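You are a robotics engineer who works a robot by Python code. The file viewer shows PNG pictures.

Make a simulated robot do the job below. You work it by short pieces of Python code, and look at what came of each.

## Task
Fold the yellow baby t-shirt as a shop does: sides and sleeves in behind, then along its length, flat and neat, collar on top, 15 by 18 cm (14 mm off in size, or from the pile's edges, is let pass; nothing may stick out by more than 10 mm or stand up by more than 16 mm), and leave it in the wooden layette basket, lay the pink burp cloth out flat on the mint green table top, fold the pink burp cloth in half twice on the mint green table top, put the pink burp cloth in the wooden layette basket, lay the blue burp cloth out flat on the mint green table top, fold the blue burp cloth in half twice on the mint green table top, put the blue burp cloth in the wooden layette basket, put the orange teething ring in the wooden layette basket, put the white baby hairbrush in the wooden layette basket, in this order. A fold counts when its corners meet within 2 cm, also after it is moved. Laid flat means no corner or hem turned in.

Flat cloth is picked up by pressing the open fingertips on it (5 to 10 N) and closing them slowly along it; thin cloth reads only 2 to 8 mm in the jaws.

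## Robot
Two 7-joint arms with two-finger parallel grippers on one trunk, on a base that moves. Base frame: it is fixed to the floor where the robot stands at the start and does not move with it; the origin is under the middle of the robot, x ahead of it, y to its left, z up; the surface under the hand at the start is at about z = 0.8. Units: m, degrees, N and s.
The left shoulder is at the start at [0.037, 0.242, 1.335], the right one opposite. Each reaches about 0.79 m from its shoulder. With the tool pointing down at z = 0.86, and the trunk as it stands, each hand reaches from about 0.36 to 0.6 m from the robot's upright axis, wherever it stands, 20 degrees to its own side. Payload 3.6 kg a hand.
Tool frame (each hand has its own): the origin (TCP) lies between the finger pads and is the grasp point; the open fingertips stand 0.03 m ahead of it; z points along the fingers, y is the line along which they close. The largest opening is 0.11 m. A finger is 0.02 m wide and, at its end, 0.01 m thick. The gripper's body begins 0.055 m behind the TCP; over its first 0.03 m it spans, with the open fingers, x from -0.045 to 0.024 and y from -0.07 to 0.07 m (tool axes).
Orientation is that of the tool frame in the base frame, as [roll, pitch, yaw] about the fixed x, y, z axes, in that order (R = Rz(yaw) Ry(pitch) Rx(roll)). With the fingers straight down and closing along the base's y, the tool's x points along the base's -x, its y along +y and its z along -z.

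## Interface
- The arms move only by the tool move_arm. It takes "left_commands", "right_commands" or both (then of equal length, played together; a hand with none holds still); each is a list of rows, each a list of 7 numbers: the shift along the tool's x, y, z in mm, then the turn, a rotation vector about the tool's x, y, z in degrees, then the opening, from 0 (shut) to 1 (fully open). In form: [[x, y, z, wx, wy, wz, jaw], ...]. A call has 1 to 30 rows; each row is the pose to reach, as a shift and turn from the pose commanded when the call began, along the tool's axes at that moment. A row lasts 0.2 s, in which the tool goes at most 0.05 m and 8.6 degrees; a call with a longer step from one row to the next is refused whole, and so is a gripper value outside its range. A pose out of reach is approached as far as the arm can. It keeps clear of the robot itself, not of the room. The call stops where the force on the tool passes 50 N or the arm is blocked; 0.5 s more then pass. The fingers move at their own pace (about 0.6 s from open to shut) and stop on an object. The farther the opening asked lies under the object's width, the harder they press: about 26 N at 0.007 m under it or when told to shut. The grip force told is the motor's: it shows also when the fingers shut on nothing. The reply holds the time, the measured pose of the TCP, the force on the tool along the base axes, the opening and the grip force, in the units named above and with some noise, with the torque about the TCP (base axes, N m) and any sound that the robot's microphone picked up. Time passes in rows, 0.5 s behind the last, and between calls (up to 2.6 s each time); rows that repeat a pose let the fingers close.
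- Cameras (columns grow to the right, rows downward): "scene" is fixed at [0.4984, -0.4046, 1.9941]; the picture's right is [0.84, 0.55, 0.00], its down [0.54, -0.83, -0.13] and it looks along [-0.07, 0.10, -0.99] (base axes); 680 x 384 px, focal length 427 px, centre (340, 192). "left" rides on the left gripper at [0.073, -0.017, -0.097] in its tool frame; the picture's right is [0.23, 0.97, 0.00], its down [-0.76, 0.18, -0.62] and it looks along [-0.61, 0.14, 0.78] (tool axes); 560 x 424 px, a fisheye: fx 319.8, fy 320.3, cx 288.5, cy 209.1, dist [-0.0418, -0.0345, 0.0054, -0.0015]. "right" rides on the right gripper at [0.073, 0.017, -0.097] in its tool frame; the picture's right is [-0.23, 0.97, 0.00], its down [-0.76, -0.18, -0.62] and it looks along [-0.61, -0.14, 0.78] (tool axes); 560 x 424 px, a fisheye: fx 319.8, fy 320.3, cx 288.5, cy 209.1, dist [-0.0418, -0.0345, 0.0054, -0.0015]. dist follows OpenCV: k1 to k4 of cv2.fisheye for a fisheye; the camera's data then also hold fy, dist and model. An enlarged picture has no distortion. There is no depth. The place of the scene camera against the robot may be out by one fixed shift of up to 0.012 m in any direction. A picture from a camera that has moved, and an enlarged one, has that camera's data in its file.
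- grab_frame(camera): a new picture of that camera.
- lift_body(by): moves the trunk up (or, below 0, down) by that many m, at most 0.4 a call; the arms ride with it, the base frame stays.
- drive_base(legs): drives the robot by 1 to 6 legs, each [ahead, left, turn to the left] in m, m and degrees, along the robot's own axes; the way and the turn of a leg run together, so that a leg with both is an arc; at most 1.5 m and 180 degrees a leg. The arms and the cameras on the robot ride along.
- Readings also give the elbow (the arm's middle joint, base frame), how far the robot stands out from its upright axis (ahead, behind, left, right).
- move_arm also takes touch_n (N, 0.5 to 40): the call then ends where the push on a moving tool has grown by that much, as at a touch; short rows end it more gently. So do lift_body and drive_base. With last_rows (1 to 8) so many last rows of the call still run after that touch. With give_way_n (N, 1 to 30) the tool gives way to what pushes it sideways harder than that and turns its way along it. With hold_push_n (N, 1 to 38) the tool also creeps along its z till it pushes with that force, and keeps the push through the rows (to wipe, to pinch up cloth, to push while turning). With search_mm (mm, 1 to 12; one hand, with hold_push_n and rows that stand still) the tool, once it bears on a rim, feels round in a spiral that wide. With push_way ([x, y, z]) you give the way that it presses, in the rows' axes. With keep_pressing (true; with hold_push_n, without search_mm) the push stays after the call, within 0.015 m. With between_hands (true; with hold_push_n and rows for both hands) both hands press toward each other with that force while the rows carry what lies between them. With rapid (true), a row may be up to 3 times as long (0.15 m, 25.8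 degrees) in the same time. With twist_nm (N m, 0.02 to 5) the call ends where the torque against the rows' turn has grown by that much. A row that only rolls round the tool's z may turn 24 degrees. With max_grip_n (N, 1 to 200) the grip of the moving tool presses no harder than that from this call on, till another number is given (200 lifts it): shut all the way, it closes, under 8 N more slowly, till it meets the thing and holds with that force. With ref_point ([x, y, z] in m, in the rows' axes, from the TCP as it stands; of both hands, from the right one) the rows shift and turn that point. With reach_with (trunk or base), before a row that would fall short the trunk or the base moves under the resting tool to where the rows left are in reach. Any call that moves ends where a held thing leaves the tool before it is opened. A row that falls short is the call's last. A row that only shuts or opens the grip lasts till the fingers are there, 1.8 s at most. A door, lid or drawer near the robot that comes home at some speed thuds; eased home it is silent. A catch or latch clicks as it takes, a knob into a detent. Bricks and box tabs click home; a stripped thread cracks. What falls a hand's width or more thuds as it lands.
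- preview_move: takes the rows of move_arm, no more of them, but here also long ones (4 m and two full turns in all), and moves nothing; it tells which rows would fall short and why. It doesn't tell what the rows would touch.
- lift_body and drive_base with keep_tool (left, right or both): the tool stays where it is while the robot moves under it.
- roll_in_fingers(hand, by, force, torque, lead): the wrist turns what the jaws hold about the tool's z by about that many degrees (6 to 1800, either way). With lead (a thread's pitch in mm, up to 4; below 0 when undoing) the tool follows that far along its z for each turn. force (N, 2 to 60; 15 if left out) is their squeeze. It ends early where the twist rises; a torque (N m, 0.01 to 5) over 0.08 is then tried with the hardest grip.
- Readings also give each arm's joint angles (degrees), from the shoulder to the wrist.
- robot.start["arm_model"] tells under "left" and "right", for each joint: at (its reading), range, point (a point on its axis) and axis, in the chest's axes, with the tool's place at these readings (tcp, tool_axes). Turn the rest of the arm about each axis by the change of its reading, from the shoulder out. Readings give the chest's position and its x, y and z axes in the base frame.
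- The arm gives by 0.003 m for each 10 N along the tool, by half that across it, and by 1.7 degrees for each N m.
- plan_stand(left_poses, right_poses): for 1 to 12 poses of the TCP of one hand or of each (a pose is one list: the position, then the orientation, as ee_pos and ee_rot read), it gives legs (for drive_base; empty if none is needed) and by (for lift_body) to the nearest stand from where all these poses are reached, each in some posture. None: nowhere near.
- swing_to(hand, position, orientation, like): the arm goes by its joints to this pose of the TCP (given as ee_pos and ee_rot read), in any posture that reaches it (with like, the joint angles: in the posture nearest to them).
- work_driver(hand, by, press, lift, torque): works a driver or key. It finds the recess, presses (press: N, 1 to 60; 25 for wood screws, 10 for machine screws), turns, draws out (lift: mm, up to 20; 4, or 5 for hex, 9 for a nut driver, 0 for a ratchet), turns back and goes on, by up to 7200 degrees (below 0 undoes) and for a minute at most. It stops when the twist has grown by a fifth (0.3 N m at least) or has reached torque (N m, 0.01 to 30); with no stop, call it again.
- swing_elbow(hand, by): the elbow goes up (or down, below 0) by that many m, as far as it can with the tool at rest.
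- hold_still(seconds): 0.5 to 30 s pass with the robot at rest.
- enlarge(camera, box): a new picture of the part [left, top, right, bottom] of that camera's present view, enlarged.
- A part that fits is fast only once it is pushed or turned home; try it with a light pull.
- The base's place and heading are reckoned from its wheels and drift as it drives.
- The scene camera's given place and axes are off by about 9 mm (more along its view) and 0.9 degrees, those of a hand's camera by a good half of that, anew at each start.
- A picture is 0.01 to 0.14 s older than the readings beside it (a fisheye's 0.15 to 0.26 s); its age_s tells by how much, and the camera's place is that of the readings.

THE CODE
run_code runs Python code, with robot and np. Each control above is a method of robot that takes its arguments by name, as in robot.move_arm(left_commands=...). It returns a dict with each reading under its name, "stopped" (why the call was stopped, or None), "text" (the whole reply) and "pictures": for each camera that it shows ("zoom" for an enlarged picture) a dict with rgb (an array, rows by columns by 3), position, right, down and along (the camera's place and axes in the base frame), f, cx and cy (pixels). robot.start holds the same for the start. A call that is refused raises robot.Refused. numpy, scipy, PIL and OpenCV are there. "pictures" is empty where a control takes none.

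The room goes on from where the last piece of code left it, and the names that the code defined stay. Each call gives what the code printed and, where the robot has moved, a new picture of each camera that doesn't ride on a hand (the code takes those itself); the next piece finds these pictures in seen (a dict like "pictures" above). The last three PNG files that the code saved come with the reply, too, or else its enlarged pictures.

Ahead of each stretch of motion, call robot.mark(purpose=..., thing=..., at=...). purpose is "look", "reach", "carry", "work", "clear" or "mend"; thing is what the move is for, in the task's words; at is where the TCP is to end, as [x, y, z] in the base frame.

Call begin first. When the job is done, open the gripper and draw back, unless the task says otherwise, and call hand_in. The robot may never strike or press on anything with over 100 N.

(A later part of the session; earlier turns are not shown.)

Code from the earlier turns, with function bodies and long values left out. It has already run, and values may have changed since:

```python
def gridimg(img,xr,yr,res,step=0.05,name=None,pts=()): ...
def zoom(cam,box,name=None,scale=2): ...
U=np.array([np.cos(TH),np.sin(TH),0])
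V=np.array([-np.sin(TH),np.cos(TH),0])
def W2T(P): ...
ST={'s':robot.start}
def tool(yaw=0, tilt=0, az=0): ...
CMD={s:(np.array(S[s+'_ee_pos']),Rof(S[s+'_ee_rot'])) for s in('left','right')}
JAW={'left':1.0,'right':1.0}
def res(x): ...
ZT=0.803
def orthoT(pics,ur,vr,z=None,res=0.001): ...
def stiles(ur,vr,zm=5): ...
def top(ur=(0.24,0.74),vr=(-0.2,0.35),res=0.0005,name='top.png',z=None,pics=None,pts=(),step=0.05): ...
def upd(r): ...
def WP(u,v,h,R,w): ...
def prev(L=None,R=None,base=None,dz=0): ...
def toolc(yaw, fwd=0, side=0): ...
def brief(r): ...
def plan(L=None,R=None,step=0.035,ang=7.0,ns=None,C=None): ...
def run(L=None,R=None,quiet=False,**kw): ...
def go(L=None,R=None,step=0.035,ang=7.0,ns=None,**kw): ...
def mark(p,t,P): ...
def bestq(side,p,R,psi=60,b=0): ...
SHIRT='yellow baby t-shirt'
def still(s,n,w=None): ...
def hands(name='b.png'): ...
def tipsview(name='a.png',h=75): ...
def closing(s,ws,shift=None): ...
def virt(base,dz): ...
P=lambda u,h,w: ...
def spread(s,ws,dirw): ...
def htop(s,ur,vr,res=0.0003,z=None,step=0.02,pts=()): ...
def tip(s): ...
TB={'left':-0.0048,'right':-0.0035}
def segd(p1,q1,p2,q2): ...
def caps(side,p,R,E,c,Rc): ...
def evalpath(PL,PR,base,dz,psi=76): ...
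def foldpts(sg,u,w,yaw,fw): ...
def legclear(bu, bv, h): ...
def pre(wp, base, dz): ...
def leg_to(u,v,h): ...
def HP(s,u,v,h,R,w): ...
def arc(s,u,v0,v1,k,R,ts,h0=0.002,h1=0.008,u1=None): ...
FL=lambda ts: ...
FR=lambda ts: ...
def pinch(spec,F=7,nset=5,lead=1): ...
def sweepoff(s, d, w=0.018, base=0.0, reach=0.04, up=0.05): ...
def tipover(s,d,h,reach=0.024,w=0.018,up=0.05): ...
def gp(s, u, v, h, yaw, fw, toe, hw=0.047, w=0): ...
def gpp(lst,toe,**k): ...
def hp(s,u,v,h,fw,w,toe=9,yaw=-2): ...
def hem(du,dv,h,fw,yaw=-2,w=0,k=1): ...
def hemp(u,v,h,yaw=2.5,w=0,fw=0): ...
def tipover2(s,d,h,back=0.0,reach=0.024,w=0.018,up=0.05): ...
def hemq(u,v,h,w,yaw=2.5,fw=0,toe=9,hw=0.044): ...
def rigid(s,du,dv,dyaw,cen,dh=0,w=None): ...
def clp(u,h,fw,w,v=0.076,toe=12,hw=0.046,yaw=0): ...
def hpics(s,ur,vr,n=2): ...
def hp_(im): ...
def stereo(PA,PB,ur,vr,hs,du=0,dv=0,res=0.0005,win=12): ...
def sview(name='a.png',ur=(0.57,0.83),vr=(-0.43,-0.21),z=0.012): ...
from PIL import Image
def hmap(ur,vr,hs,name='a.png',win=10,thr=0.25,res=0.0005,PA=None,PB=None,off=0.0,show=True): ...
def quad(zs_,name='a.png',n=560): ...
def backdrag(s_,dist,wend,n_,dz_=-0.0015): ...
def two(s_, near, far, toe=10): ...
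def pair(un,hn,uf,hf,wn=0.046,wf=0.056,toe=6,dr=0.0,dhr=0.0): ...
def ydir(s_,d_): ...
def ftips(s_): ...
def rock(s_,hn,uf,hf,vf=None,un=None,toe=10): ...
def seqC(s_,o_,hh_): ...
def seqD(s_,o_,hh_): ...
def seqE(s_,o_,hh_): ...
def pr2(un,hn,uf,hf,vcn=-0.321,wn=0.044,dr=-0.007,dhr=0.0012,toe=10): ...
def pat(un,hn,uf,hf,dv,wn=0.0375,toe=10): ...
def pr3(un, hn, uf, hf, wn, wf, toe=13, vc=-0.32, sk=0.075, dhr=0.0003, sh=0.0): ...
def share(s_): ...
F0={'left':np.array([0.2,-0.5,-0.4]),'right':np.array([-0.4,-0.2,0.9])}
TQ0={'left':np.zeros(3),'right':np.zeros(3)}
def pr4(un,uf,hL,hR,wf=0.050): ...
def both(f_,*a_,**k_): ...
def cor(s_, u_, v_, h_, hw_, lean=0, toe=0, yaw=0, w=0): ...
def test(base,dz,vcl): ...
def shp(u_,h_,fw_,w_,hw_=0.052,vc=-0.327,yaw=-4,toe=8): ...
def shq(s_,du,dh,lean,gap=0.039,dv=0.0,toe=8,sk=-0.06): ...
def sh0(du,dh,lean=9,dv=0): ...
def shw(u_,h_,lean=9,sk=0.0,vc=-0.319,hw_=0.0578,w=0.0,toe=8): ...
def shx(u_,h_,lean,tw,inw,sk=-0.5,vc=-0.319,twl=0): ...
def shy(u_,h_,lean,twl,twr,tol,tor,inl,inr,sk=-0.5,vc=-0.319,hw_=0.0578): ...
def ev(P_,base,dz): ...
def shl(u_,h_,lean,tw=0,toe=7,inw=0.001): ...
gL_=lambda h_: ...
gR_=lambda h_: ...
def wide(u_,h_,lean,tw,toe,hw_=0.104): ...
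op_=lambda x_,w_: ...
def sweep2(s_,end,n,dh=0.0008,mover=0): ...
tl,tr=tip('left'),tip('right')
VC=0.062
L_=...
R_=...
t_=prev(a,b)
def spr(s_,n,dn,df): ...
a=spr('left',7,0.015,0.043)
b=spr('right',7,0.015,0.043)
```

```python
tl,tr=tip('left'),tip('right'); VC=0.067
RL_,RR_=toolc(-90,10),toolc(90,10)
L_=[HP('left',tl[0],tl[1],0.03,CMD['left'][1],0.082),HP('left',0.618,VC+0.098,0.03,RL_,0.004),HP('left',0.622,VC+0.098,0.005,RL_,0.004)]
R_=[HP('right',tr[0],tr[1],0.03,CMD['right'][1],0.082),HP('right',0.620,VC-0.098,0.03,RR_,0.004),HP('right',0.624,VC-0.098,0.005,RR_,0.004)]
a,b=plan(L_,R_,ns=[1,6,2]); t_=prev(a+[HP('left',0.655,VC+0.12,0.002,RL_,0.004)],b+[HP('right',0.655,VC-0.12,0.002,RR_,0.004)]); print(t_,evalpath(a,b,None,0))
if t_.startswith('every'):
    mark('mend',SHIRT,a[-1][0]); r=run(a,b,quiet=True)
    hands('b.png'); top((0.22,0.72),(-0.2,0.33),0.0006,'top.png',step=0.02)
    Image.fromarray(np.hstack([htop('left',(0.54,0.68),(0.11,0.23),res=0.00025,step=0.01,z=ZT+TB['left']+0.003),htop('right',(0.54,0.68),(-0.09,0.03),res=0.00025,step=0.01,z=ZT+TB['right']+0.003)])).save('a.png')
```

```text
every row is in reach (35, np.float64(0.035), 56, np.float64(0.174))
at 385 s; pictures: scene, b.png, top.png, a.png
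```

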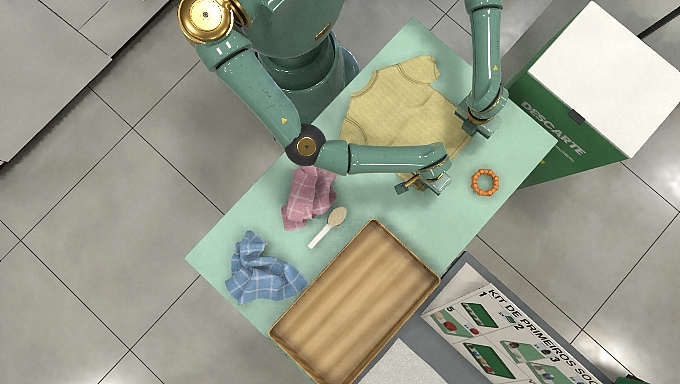

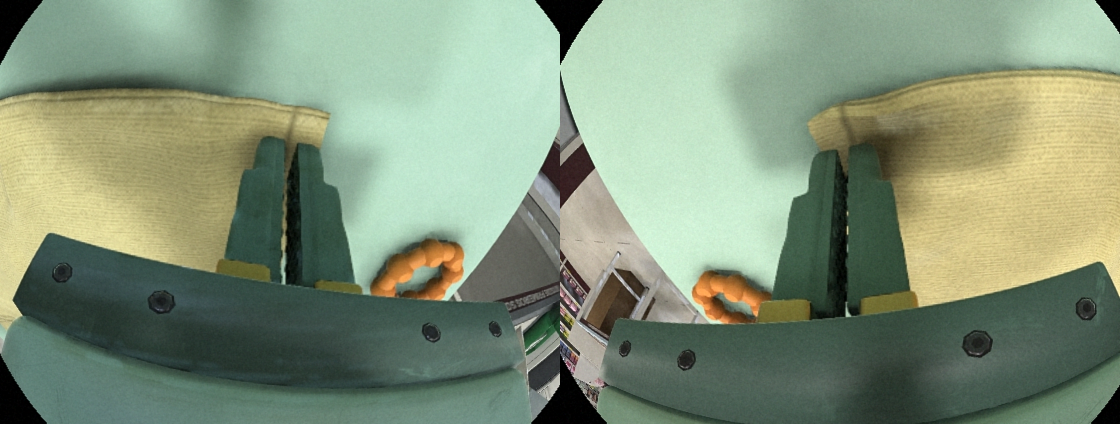

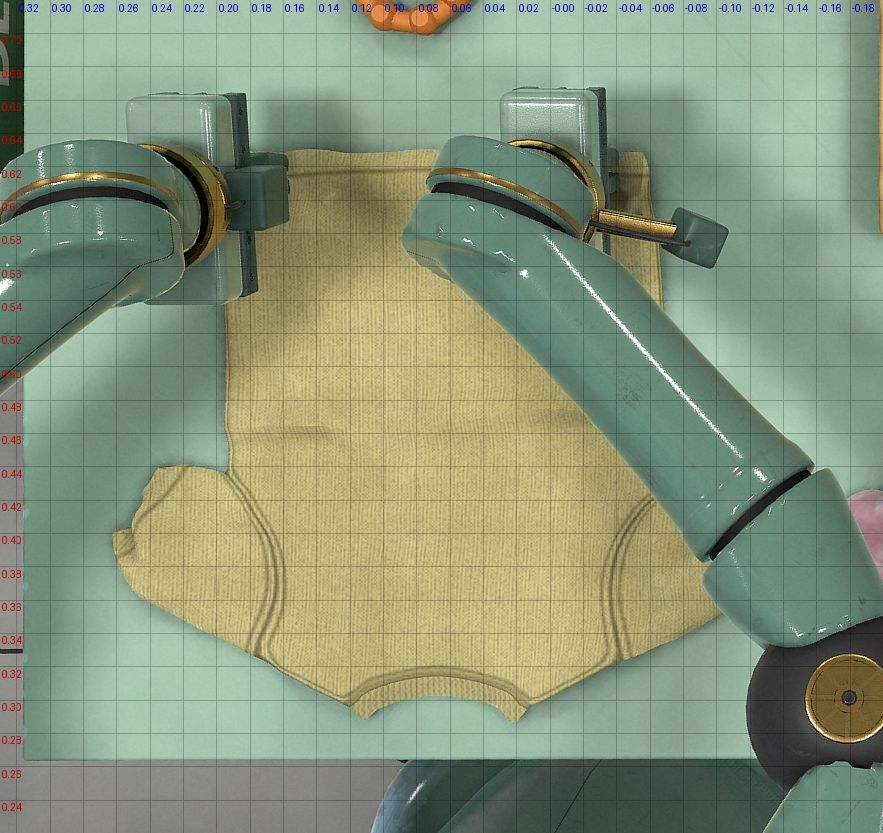

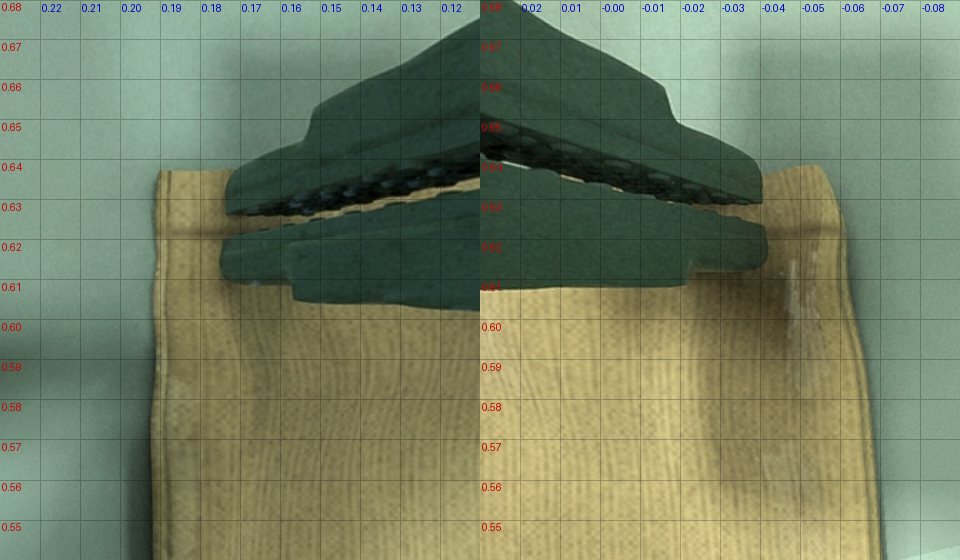

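```python
run(still('left',3),still('right',3),hold_push_n=4,quiet=True)
tl,tr=tip('left'),tip('right')
L_=[WP(tl[0]+0.028,tl[1]+0.013,tl[2],RL_,0.004)]; R_=[WP(tr[0]+0.026,tr[1]-0.017,tr[2],RR_,0.004)]
a,b=plan(L_,R_,ns=[6]); mark('mend',SHIRT,a[-1][0]); run(a,b,hold_push_n=4)
top((0.22,0.72),(-0.2,0.33),0.0006,'top.png',step=0.02); hands('b.png')
Image.fromarray(np.hstack([htop('left',(0.54,0.68),(0.11,0.23),res=0.00025,step=0.01,z=ZT+TB['left']+0.003),htop('right',(0.54,0.68),(-0.09,0.03),res=0.00025,step=0.01,z=ZT+TB['right']+0.003)])).save('a.png')
```

```text
t 387.6 stopped: None
 left: tip uvh [ 0.651   0.1776 -0.0017] F [-0.8, -1.6, 2.7] w 0.004 g 0.2 q [ 81   7 -83  43  93 -85 -28] elbow [0.37 0.32 1.08]
 right: tip uvh [ 0.6512 -0.0488 -0.0001] F [-0.8, 1.3, 1.9] w 0.0034 g 0.4 q [ 81   8 -81  44  92 -87 -28] elbow [ 0.37 -0.19  1.07]
 base [-0.008  0.07 ] -0.1 chest z 1.173
  ["left joints allow a turn about the tool's z of: [140.0, -200.0]", "right joints allow a turn about the tool's z of: [200.0, -140.0]"]
at 388 s; pictures: scene, top.png, b.png, a.png
```

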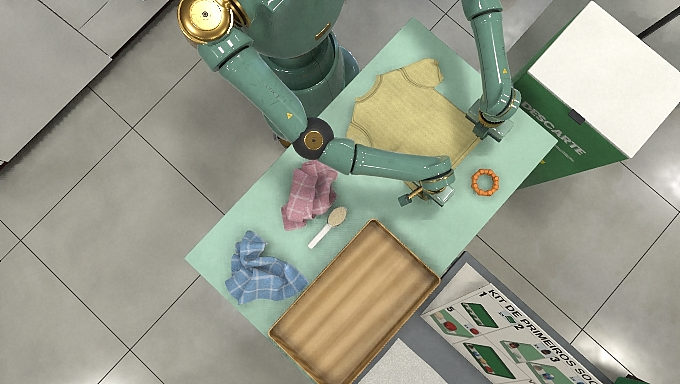

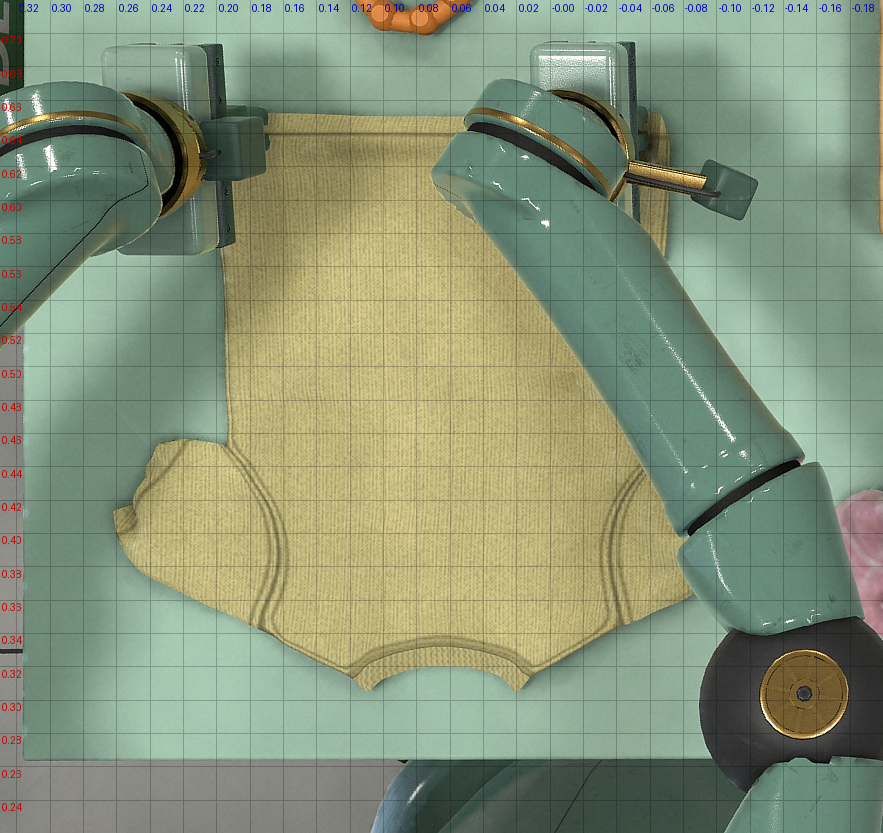

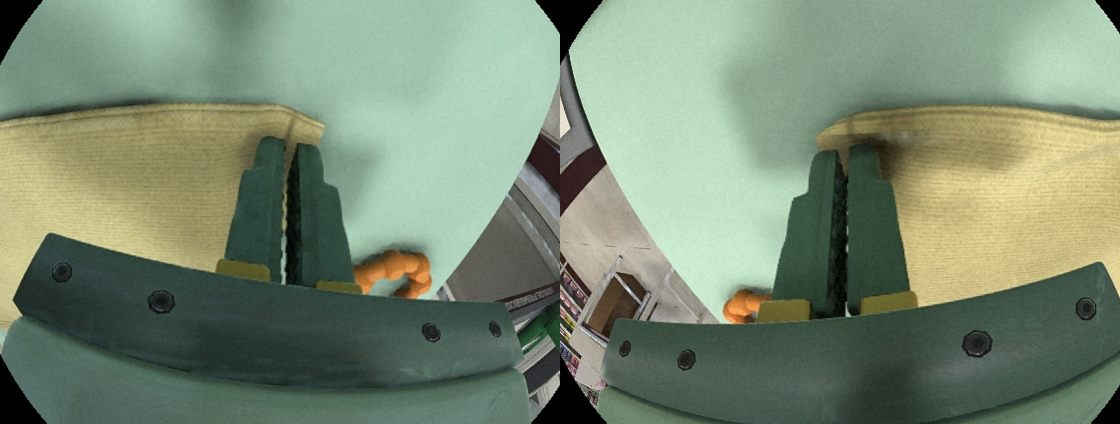

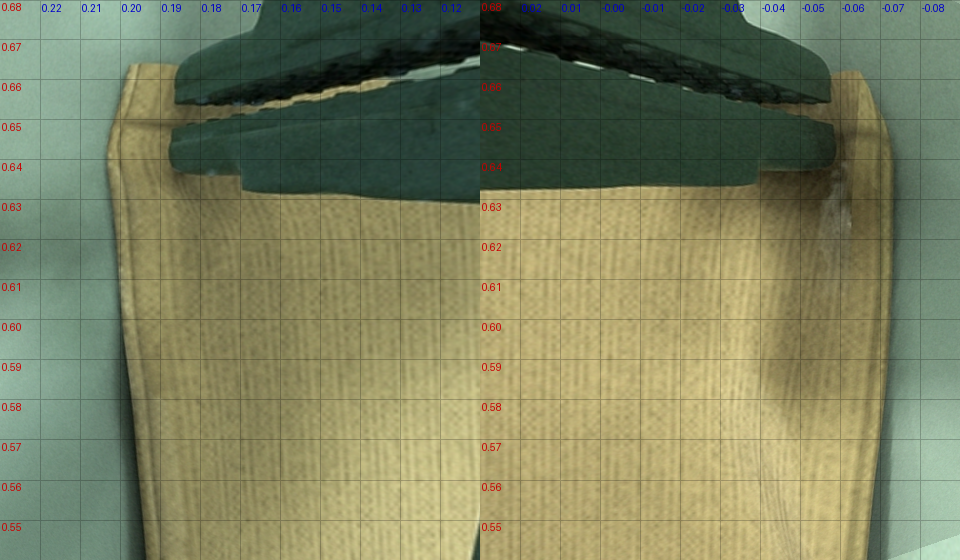

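```python
P0=robot.start['pictures']['scene']
img=orthoT([P0],(0.24,0.74),(-0.2,0.33),None,0.0006); im0=gridimg(img,(0.24,0.74),(-0.2,0.33),0.0006,name='a.png',step=0.02)
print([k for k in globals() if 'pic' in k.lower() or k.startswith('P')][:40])
```

```text
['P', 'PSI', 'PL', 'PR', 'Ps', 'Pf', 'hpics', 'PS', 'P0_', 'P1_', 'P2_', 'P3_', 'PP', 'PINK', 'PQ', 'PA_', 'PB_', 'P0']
at 388 s; pictures: a.png
```

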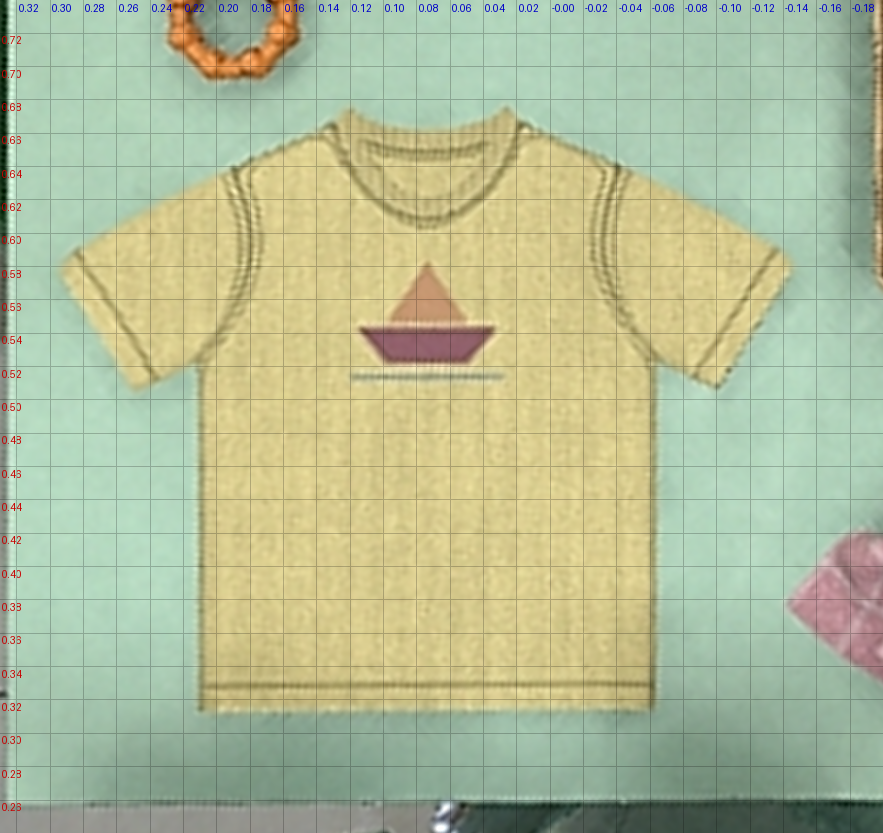

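```python
top((0.42,0.68),(-0.10,0.24),0.0003,'top.png',step=0.02,pics=stiles((0.42,0.68),(-0.10,0.24),6))
zs=[zoom('left',[0,60,180,240]),zoom('right',[380,60,560,240])]; quad(zs,'a.png',560)
```

```text
at 388 s; pictures: top.png, a.png
```

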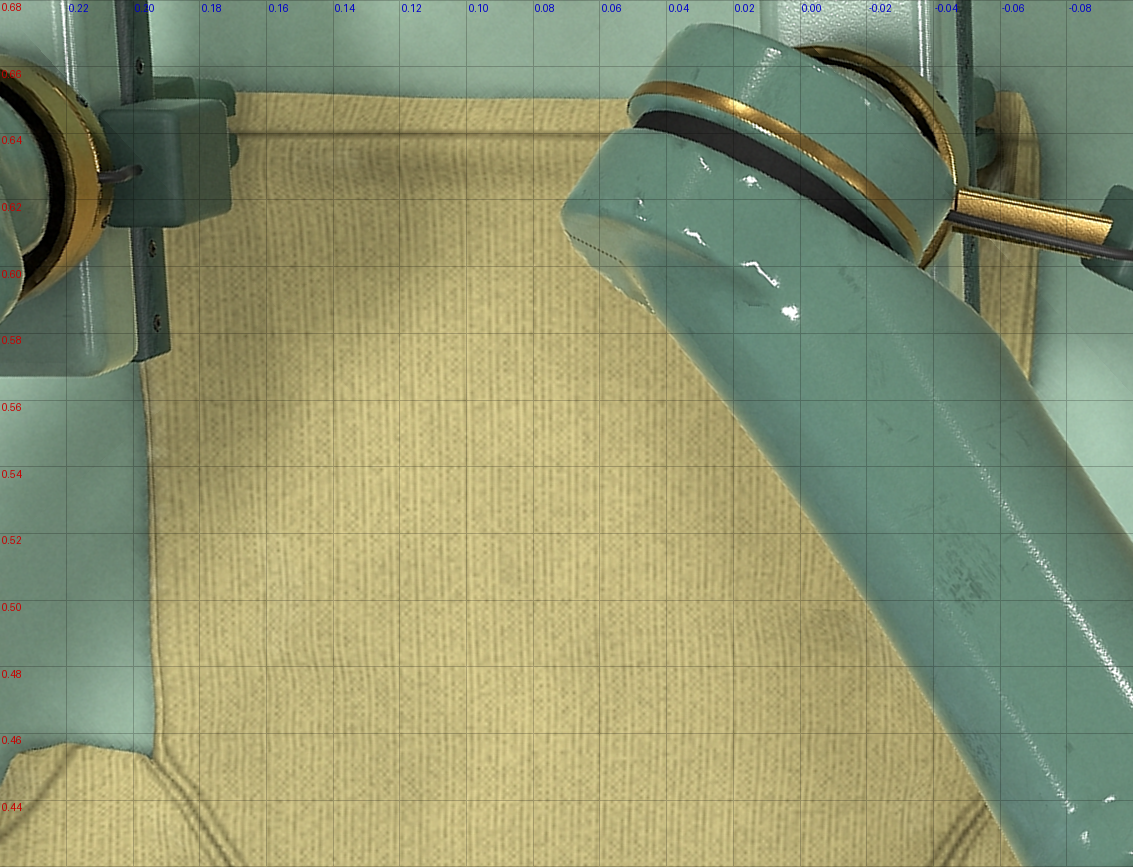

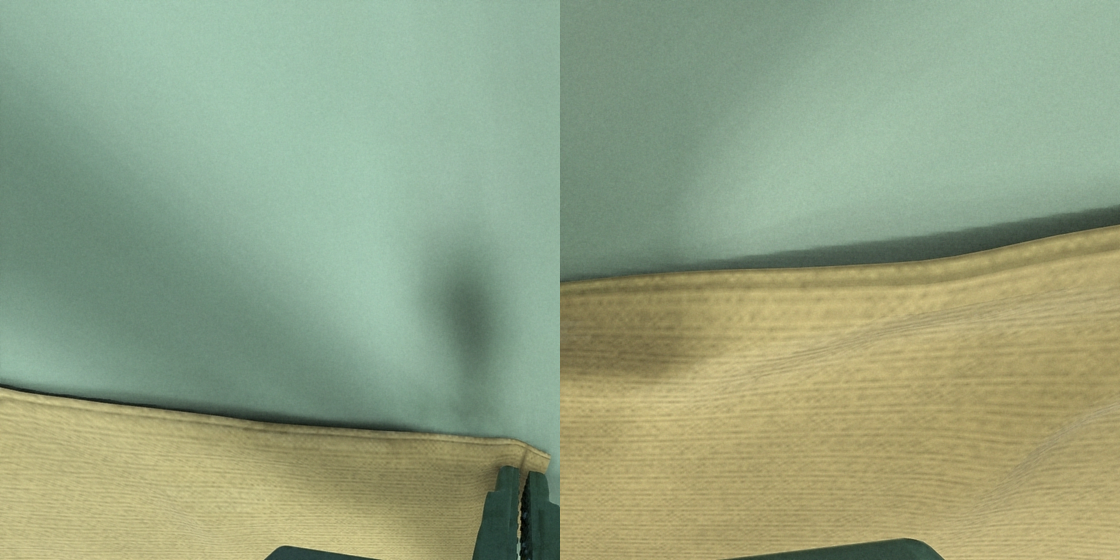

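```python
tl,tr=tip('left'),tip('right')
L_=[HP('left',tl[0]-0.002,tl[1],0.035,RL_,0.004),HP('left',0.432,0.238,0.04,toolc(-120),0.04)]
R_=[HP('right',tr[0]-0.002,tr[1],0.035,RR_,0.004),HP('right',0.440,-0.112,0.04,toolc(120),0.04)]
a,b=plan(L_,R_,ns=[1,7]); t_=prev(a,b); print(t_,evalpath(a,b,None,0))
if t_.startswith('every'):
    mark('mend',SHIRT,a[-1][0]); r=run(a,b)
    hands('b.png'); top((0.28,0.70),(-0.2,0.33),0.0006,'top.png',step=0.02)
    Image.fromarray(np.hstack([htop('left',(0.36,0.50),(0.17,0.29),res=0.00022,step=0.01,z=ZT+TB['left']+0.004),htop('right',(0.36,0.50),(-0.17,-0.05),res=0.00022,step=0.01,z=ZT+TB['right']+0.004)])).save('a.png')
```

```text
every row is in reach (33, np.float64(0.102), 49, np.float64(0.219))
t 389.7 stopped: None
 left: tip uvh [0.4323 0.2391 0.0348] F [-0.4, -0.1, -0.1] w 0.04 g 0.1 q [  81   42  -89  112  105 -102  -18] elbow [0.31 0.5  1.09]
 right: tip uvh [ 0.4402 -0.1128  0.037 ] F [0.2, -0.4, 0.5] w 0.0401 g 0.0 q [  79   43  -86  110  106 -104  -21] elbow [ 0.3  -0.37  1.09]
 base [-0.008  0.07 ] -0.1 chest z 1.1736
  ["left joints allow a turn about the tool's z of: [160.0, -190.0]", "right joints allow a turn about the tool's z of: [200.0, -160.0]"]
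at 390 s; pictures: scene, b.png, top.png, a.png
```

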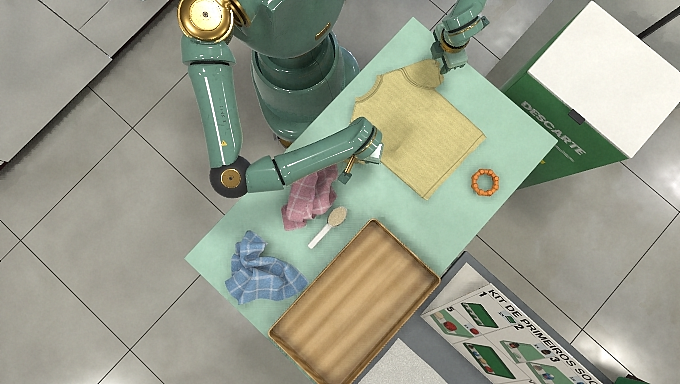

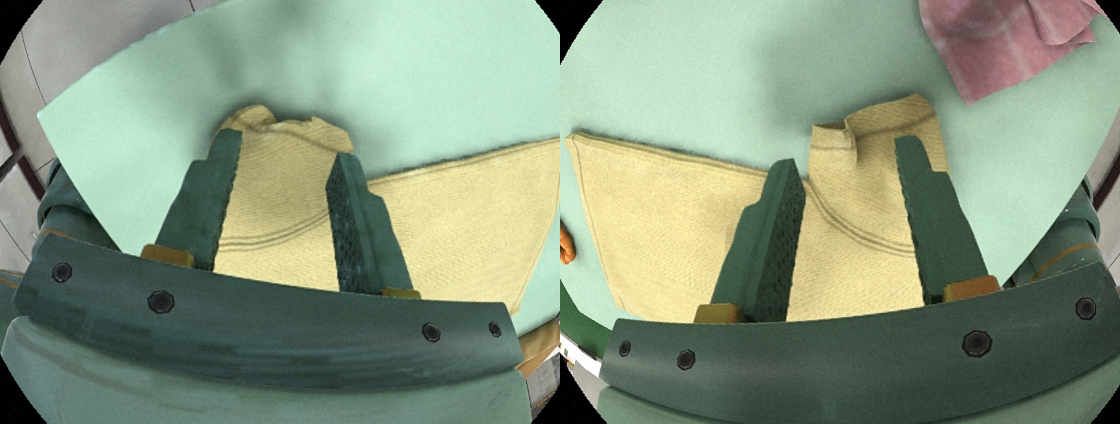

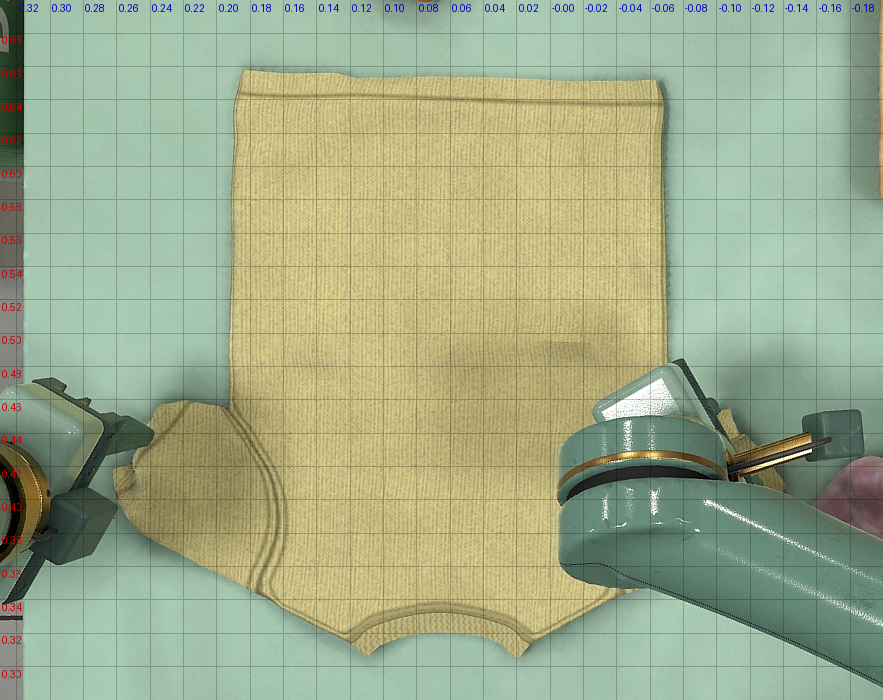

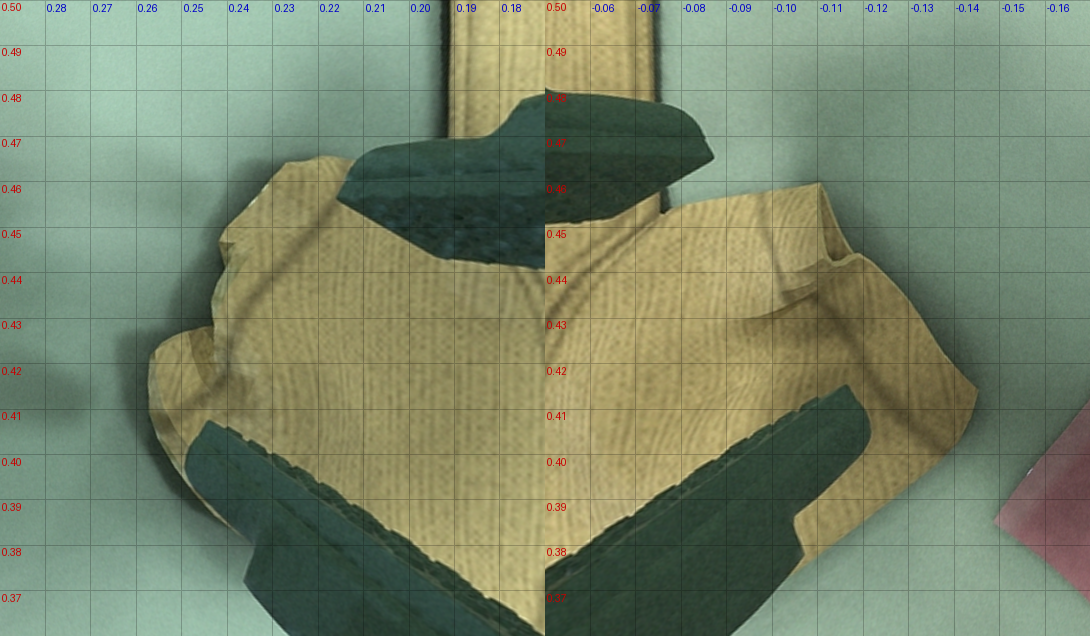

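```python
h0=0.004
L_=[two('left',(0.408,0.245,h0),(0.447,0.226,h0),0)]; R_=[two('right',(0.417,-0.121,h0+0.0002),(0.446,-0.103,h0),0)]
a,b=plan(L_,R_,ns=[3]); r=run(a,b,quiet=True)
run(still('left',5),still('right',5),hold_push_n=7); print(share('left'),share('right'),ftips('left'),ftips('right'))
tipsview(h=100)
```

```text
t 392.7 stopped: None
 left: tip uvh [ 0.4278  0.235  -0.0027] F [0.6, -0.1, 5.7] w 0.0372 g 0.5 q [ 76  41 -90 109  98 -98 -16] elbow [0.3  0.49 1.07]
 right: tip uvh [ 0.4314 -0.1116 -0.0016] F [0.2, 0.4, 7.0] w 0.03 g 0.0 q [  74   42  -87  108  100 -100  -24] elbow [ 0.29 -0.36  1.07]
 base [-0.008  0.07 ] -0.1 chest z 1.1735
  ["left joints allow a turn about the tool's z of: [150.0, -190.0]", "right joints allow a turn about the tool's z of: [200.0, -150.0]"]
(np.float64(1.5), np.float64(3.9)) (np.float64(6.6), np.float64(0.0)) [array([0.4093, 0.2441, 0.002 ]), array([0.4463, 0.2259, 0.0022])] [array([ 0.4169, -0.1204,  0.002 ]), array([ 0.4459, -0.1027,  0.0018])]
at 393 s; pictures: scene, a.png
```

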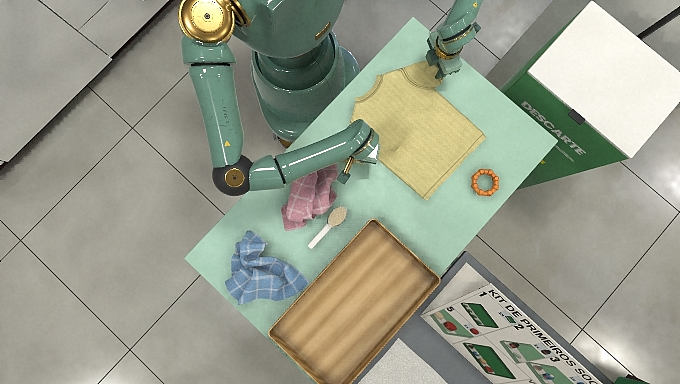

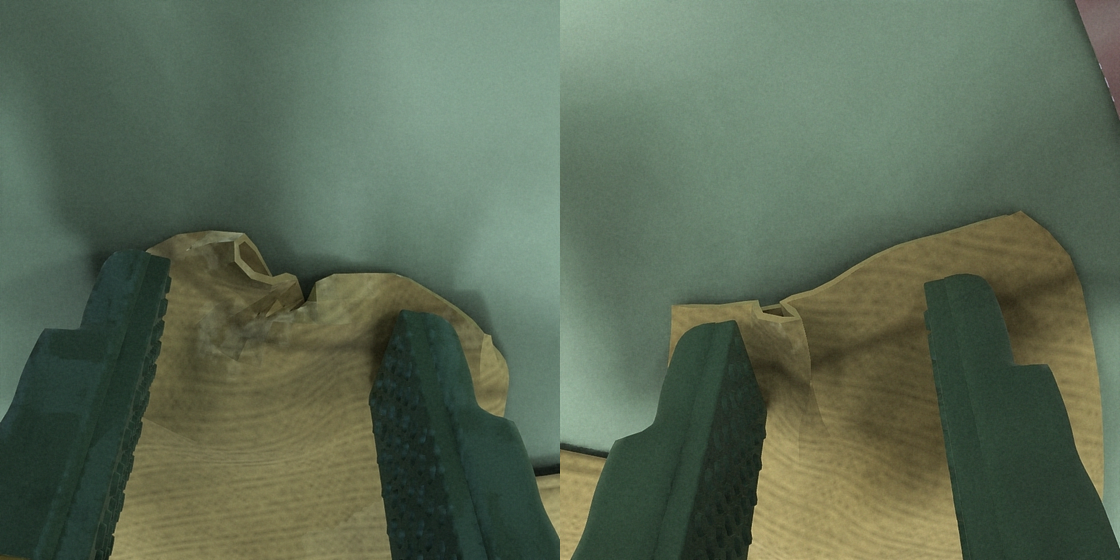

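```python
def spr2(s_,dn,df,n,ease=1):
    n0,f0=ftips(s_); dn=np.array(dn); df=np.array(df); out=[]
    for k in range(1-ease,n+1):
        t=k/n; out.append(two(s_,n0+np.r_[dn[:2]*t,dn[2]],f0+np.r_[df[:2]*t,df[2]],0))
    return out
a=spr2('left',(-0.014,0.020,-0.0002),(0.008,0.001,0),7); b=spr2('right',(-0.007,-0.007,0.0003),(0.012,0.003,-0.0005),7)
mark('mend',SHIRT,a[-1][0]); run(a,b,hold_push_n=7); print(share('left'),share('right')); tipsview(h=110); top((0.28,0.70),(-0.2,0.33),0.0006,'top.png',step=0.02);
```

```text
t 394.6 stopped: None
 left: tip uvh [ 0.4245  0.2445 -0.003 ] F [0.0, -1.5, 5.6] w 0.0659 g 0.2 q [ 76  43 -90 110  98 -98 -23] elbow [0.3  0.5  1.07]
 right: tip uvh [ 0.4338 -0.1134 -0.002 ] F [-0.6, 1.3, 9.0] w 0.0508 g 0.1 q [  75   42  -87  107  101 -101  -23] elbow [ 0.3  -0.36  1.07]
 base [-0.008  0.07 ] -0.1 chest z 1.1736
  ["left joints allow a turn about the tool's z of: [150.0, -190.0]", "right joints allow a turn about the tool's z of: [200.0, -150.0]"]
(np.float64(0.5), np.float64(4.8)) (np.float64(6.5), np.float64(2.1))
at 395 s; pictures: scene, a.png, top.png
```

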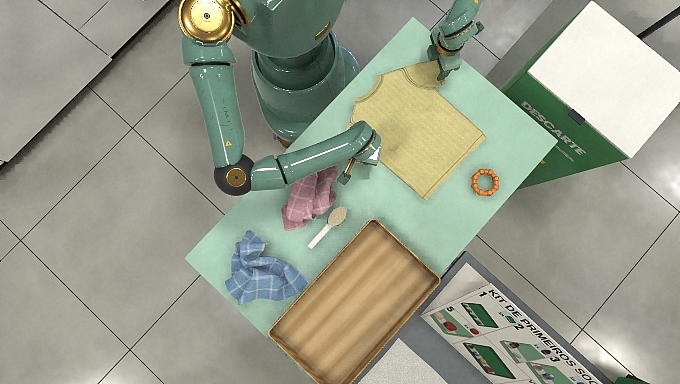

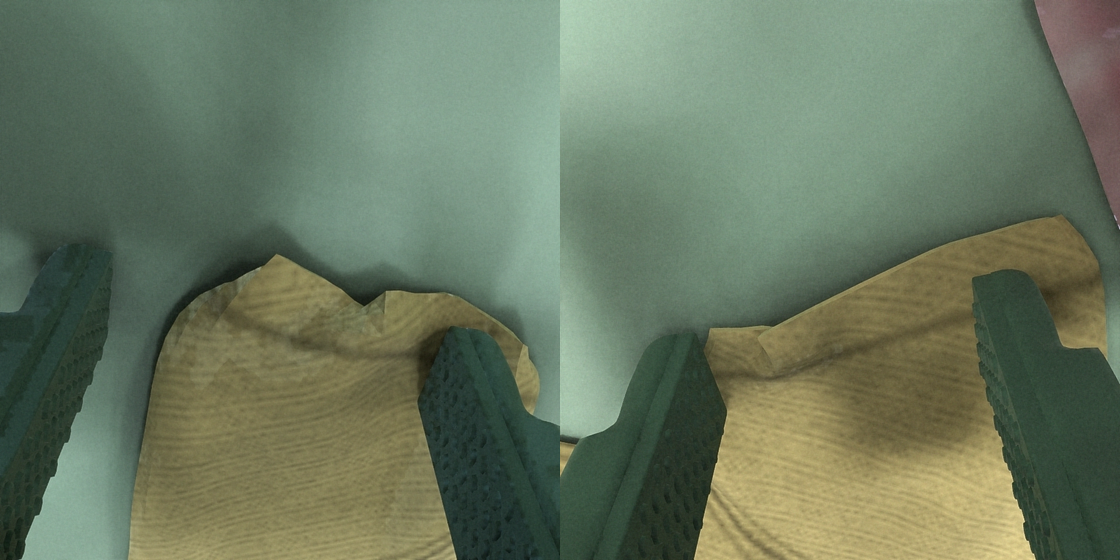

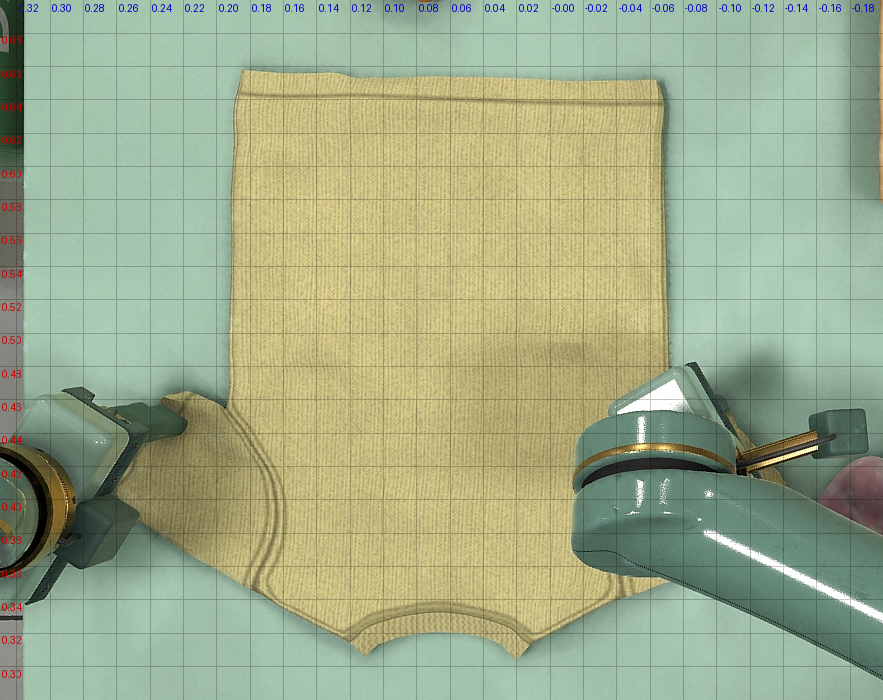

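```python
B1=(0.055,-0.005,25); dz=1.115-ST['s']['chest position'][2]
gL=WP(0.424,0.252,0.045,toolc(0),0.028); gR=WP(0.652,0.180,0.045,toolc(180),0.028)
tl,tr=tip('left'),tip('right')
L=[WP(tl[0],tl[1],0.035,CMD['left'][1],0.06),pre(gL,B1,dz)]; R=[WP(tr[0],tr[1],0.035,CMD['right'][1],0.05),pre(gR,B1,dz)]
a,b=plan(L,R,ns=[2,13]); t=prev(a,b); print(len(a),t,legclear(*B1),evalpath(a,b,None,0),W2T(L[1][0]),W2T(R[1][0]))
if t.startswith('every'):
    mark('reach',SHIRT,gL[0]); r=run(a,b,quiet=True)
    r=upd(robot.drive_base(legs=[leg_to(*B1)]))
    if not r['stopped']:
        r=upd(robot.lift_body(by=dz))
    brief(r)
    hands(); top((0.28,0.70),(-0.2,0.33),0.0006,'top.png',step=0.02)
    Image.fromarray(np.hstack([htop('left',(0.34,0.50),(0.15,0.30),res=0.00028,step=0.01,z=ZT-0.002),htop('right',(0.54,0.70),(0.09,0.24),res=0.00028,step=0.01,z=ZT-0.001)])).save('a.png')
```

```text
15 every row is in reach 0.12079846286272358 (31, np.float64(0.115), 50, np.float64(0.181)) [0.4354 0.1458 0.9366] [ 0.6113 -0.0161  0.9366]
!!  left off by 0.0041
t 401.3 stopped: None
 left: tip uvh [0.4238 0.2509 0.0425] F [0.0, -0.4, -0.3] w 0.0278 g 0.0 q [ 111   25 -108  112  118  -88   85] elbow [0.26 0.47 1.15]
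 right: tip uvh [0.6515 0.1781 0.0444] F [-0.8, -0.1, 0.2] w 0.0278 g 0.0 q [  85   10  -64   61  107 -124  -67] elbow [ 0.53 -0.08  1.03]
 base [ 0.053 -0.012] 24.9 chest z 1.1152
at 401 s; pictures: scene, b.png, top.png, a.png
```

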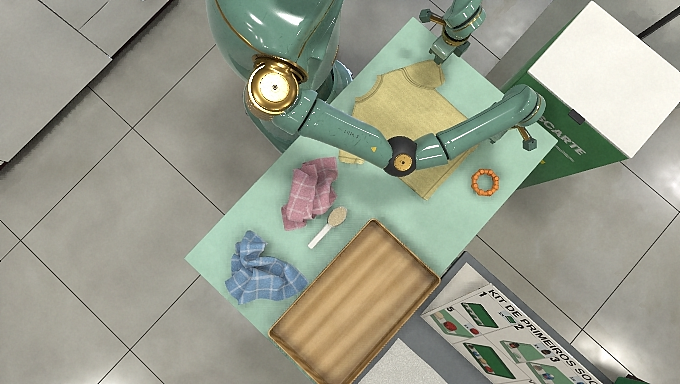

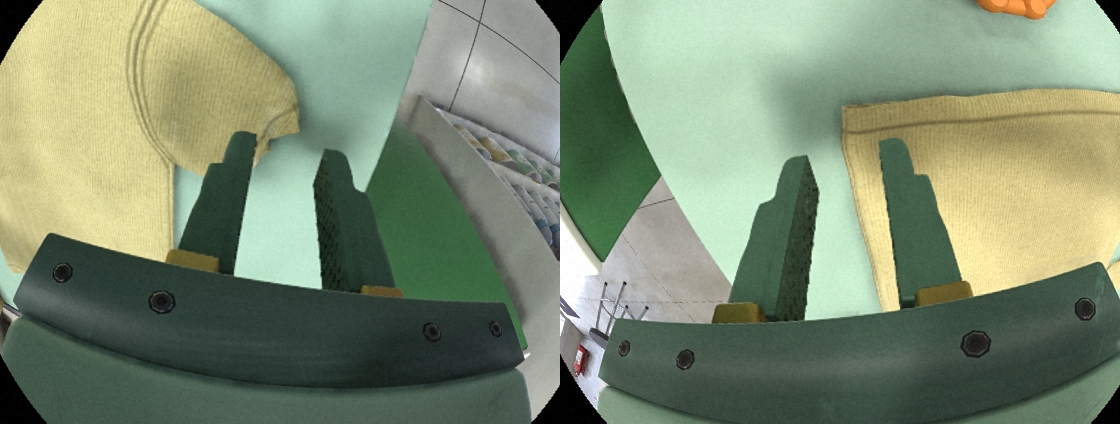

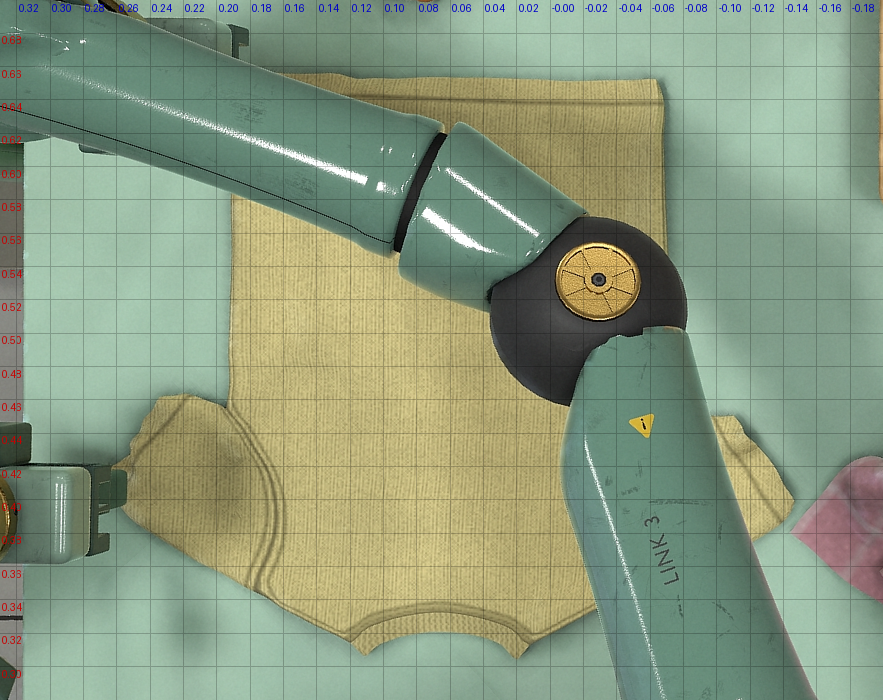

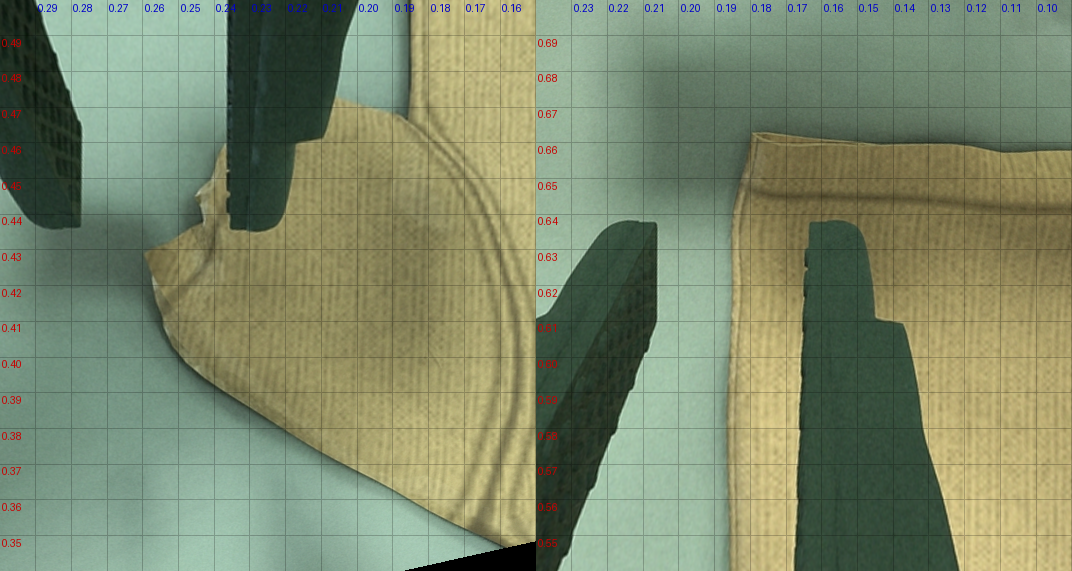

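```python
RLs=tool(0,1.0,-90); RRs=tool(180,1.0,-90)
L=[HP('left',0.418,0.2425,0.018,toolc(0),0.028),HP('left',0.418,0.2425,0.005,toolc(0),0.028)]
R=[HP('right',0.649,0.171,0.018,toolc(180),0.028),HP('right',0.649,0.171,0.005,toolc(180),0.028)]
JAW['left']=JAW['right']=0.028/0.11
a,b=plan(L,R,ns=[2,2]); t=prev(a,b); print(t)
mark('reach',SHIRT,a[-1][0]); r=run(a,b,quiet=True); z0=tipsview(h=90)
r=pinch({'left':-V,'right':-V}); z1=tipsview(h=90)
Image.fromarray(np.vstack([np.hstack([z['rgb'] for z in zz]) for zz in(z0,z1)])).save('a.png')
```

```text
every row is in reach
t 409.8 stopped: None
 left: tip uvh [ 0.4185  0.2296 -0.0023] F [-0.8, 0.6, 7.6] w 0.0042 g 9.2 q [ 106   22 -110  111  110  -84   89] elbow [0.28 0.46 1.12]
 right: tip uvh [ 0.6489  0.1589 -0.0021] F [-1.4, -0.4, 6.6] w 0.0036 g 26.2 q [  80   13  -65   64  102 -120  -70] elbow [ 0.53 -0.1   1.  ]
 base [ 0.053 -0.012] 24.9 chest z 1.1153
  ["left joints allow a turn about the tool's z of: [270.0, -110.0]", "right joints allow a turn about the tool's z of: [250.0, -100.0]"]
at 410 s; pictures: scene, a.png
```

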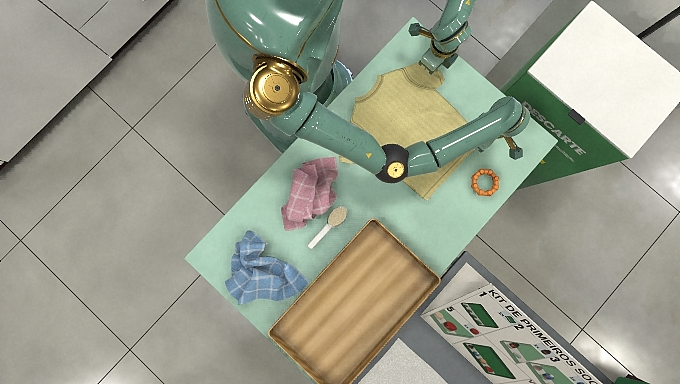

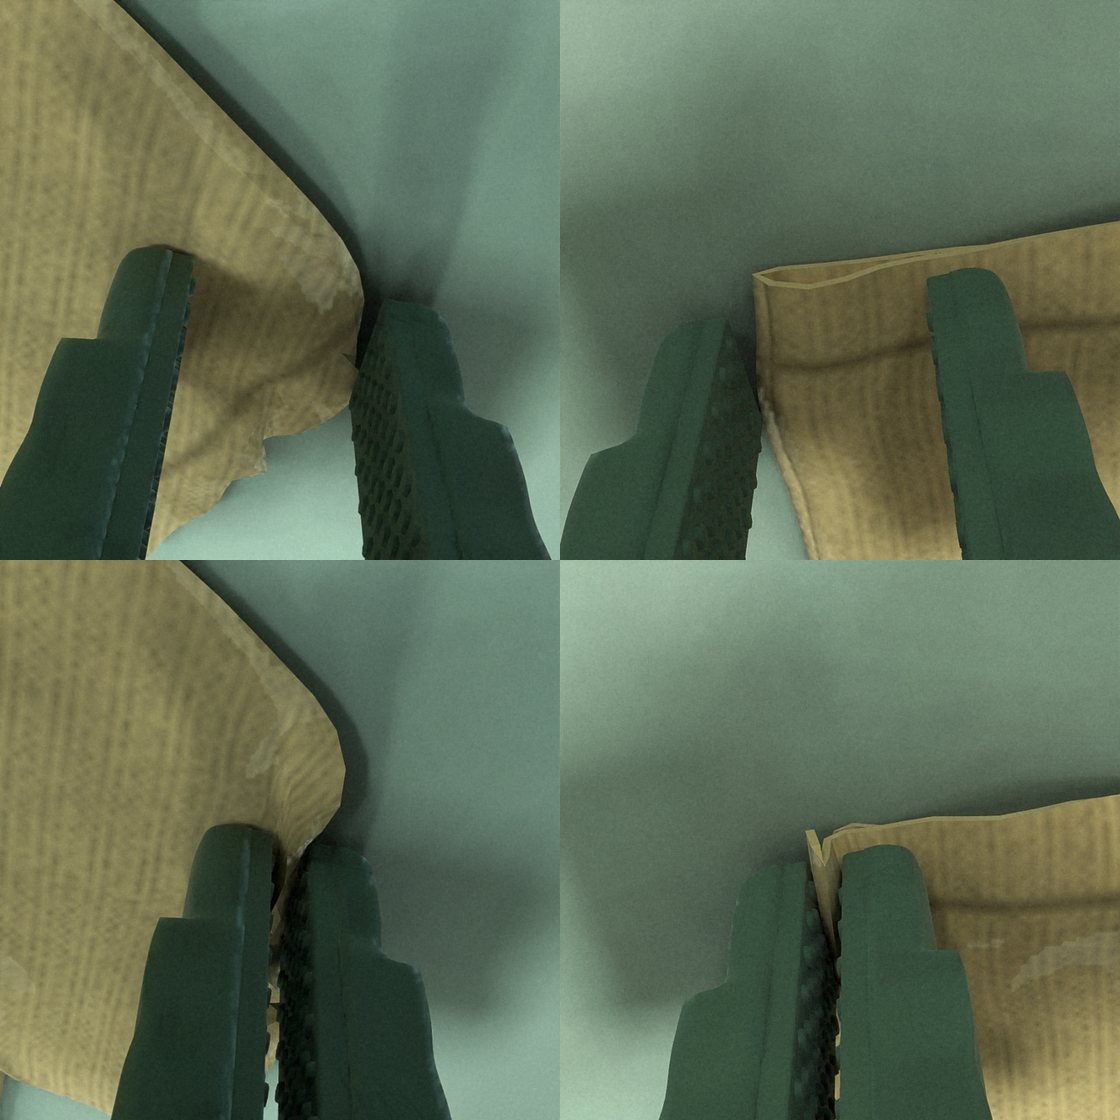

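```python
ts=np.linspace(0,180,19)[1:]
a=arc('left',0.4185,0.2296,0.050,0.8,toolc(0),ts,h1=0.009); b=arc('right',0.6489,0.1589,0.118,1.15,toolc(180),ts,h1=0.009)
t=prev(a,b); print(t); mark('work',SHIRT,a[-1][0])
if t.startswith('every'):
    r=run(a,b); hands(); top((0.28,0.70),(-0.2,0.33),0.0006,'top.png',step=0.02)
    Image.fromarray(np.hstack([htop('left',(0.30,0.52),(-0.02,0.19),res=0.0004,z=ZT),htop('right',(0.48,0.70),(0.0,0.21),res=0.0004,z=ZT)])).save('a.png')
```

```text
every row is in reach
t 413.9 stopped: None
 left: tip uvh [0.4187 0.0499 0.003 ] F [1.2, 0.6, 4.5] w 0.0041 g 9.7 q [ 107   -9 -110   98  116  -82  104] elbow [0.35 0.31 1.13]
 right: tip uvh [0.6487 0.1175 0.0021] F [-0.8, -0.7, 3.5] w 0.0036 g 25.7 q [  78   21  -65   75  105 -122  -66] elbow [ 0.53 -0.15  1.  ]
 base [ 0.053 -0.012] 24.9 chest z 1.1153
  ["left joints allow a turn about the tool's z of: [310.0, -90.0]", "right joints allow a turn about the tool's z of: [250.0, -110.0]"]
at 414 s; pictures: scene, b.png, top.png, a.png
```

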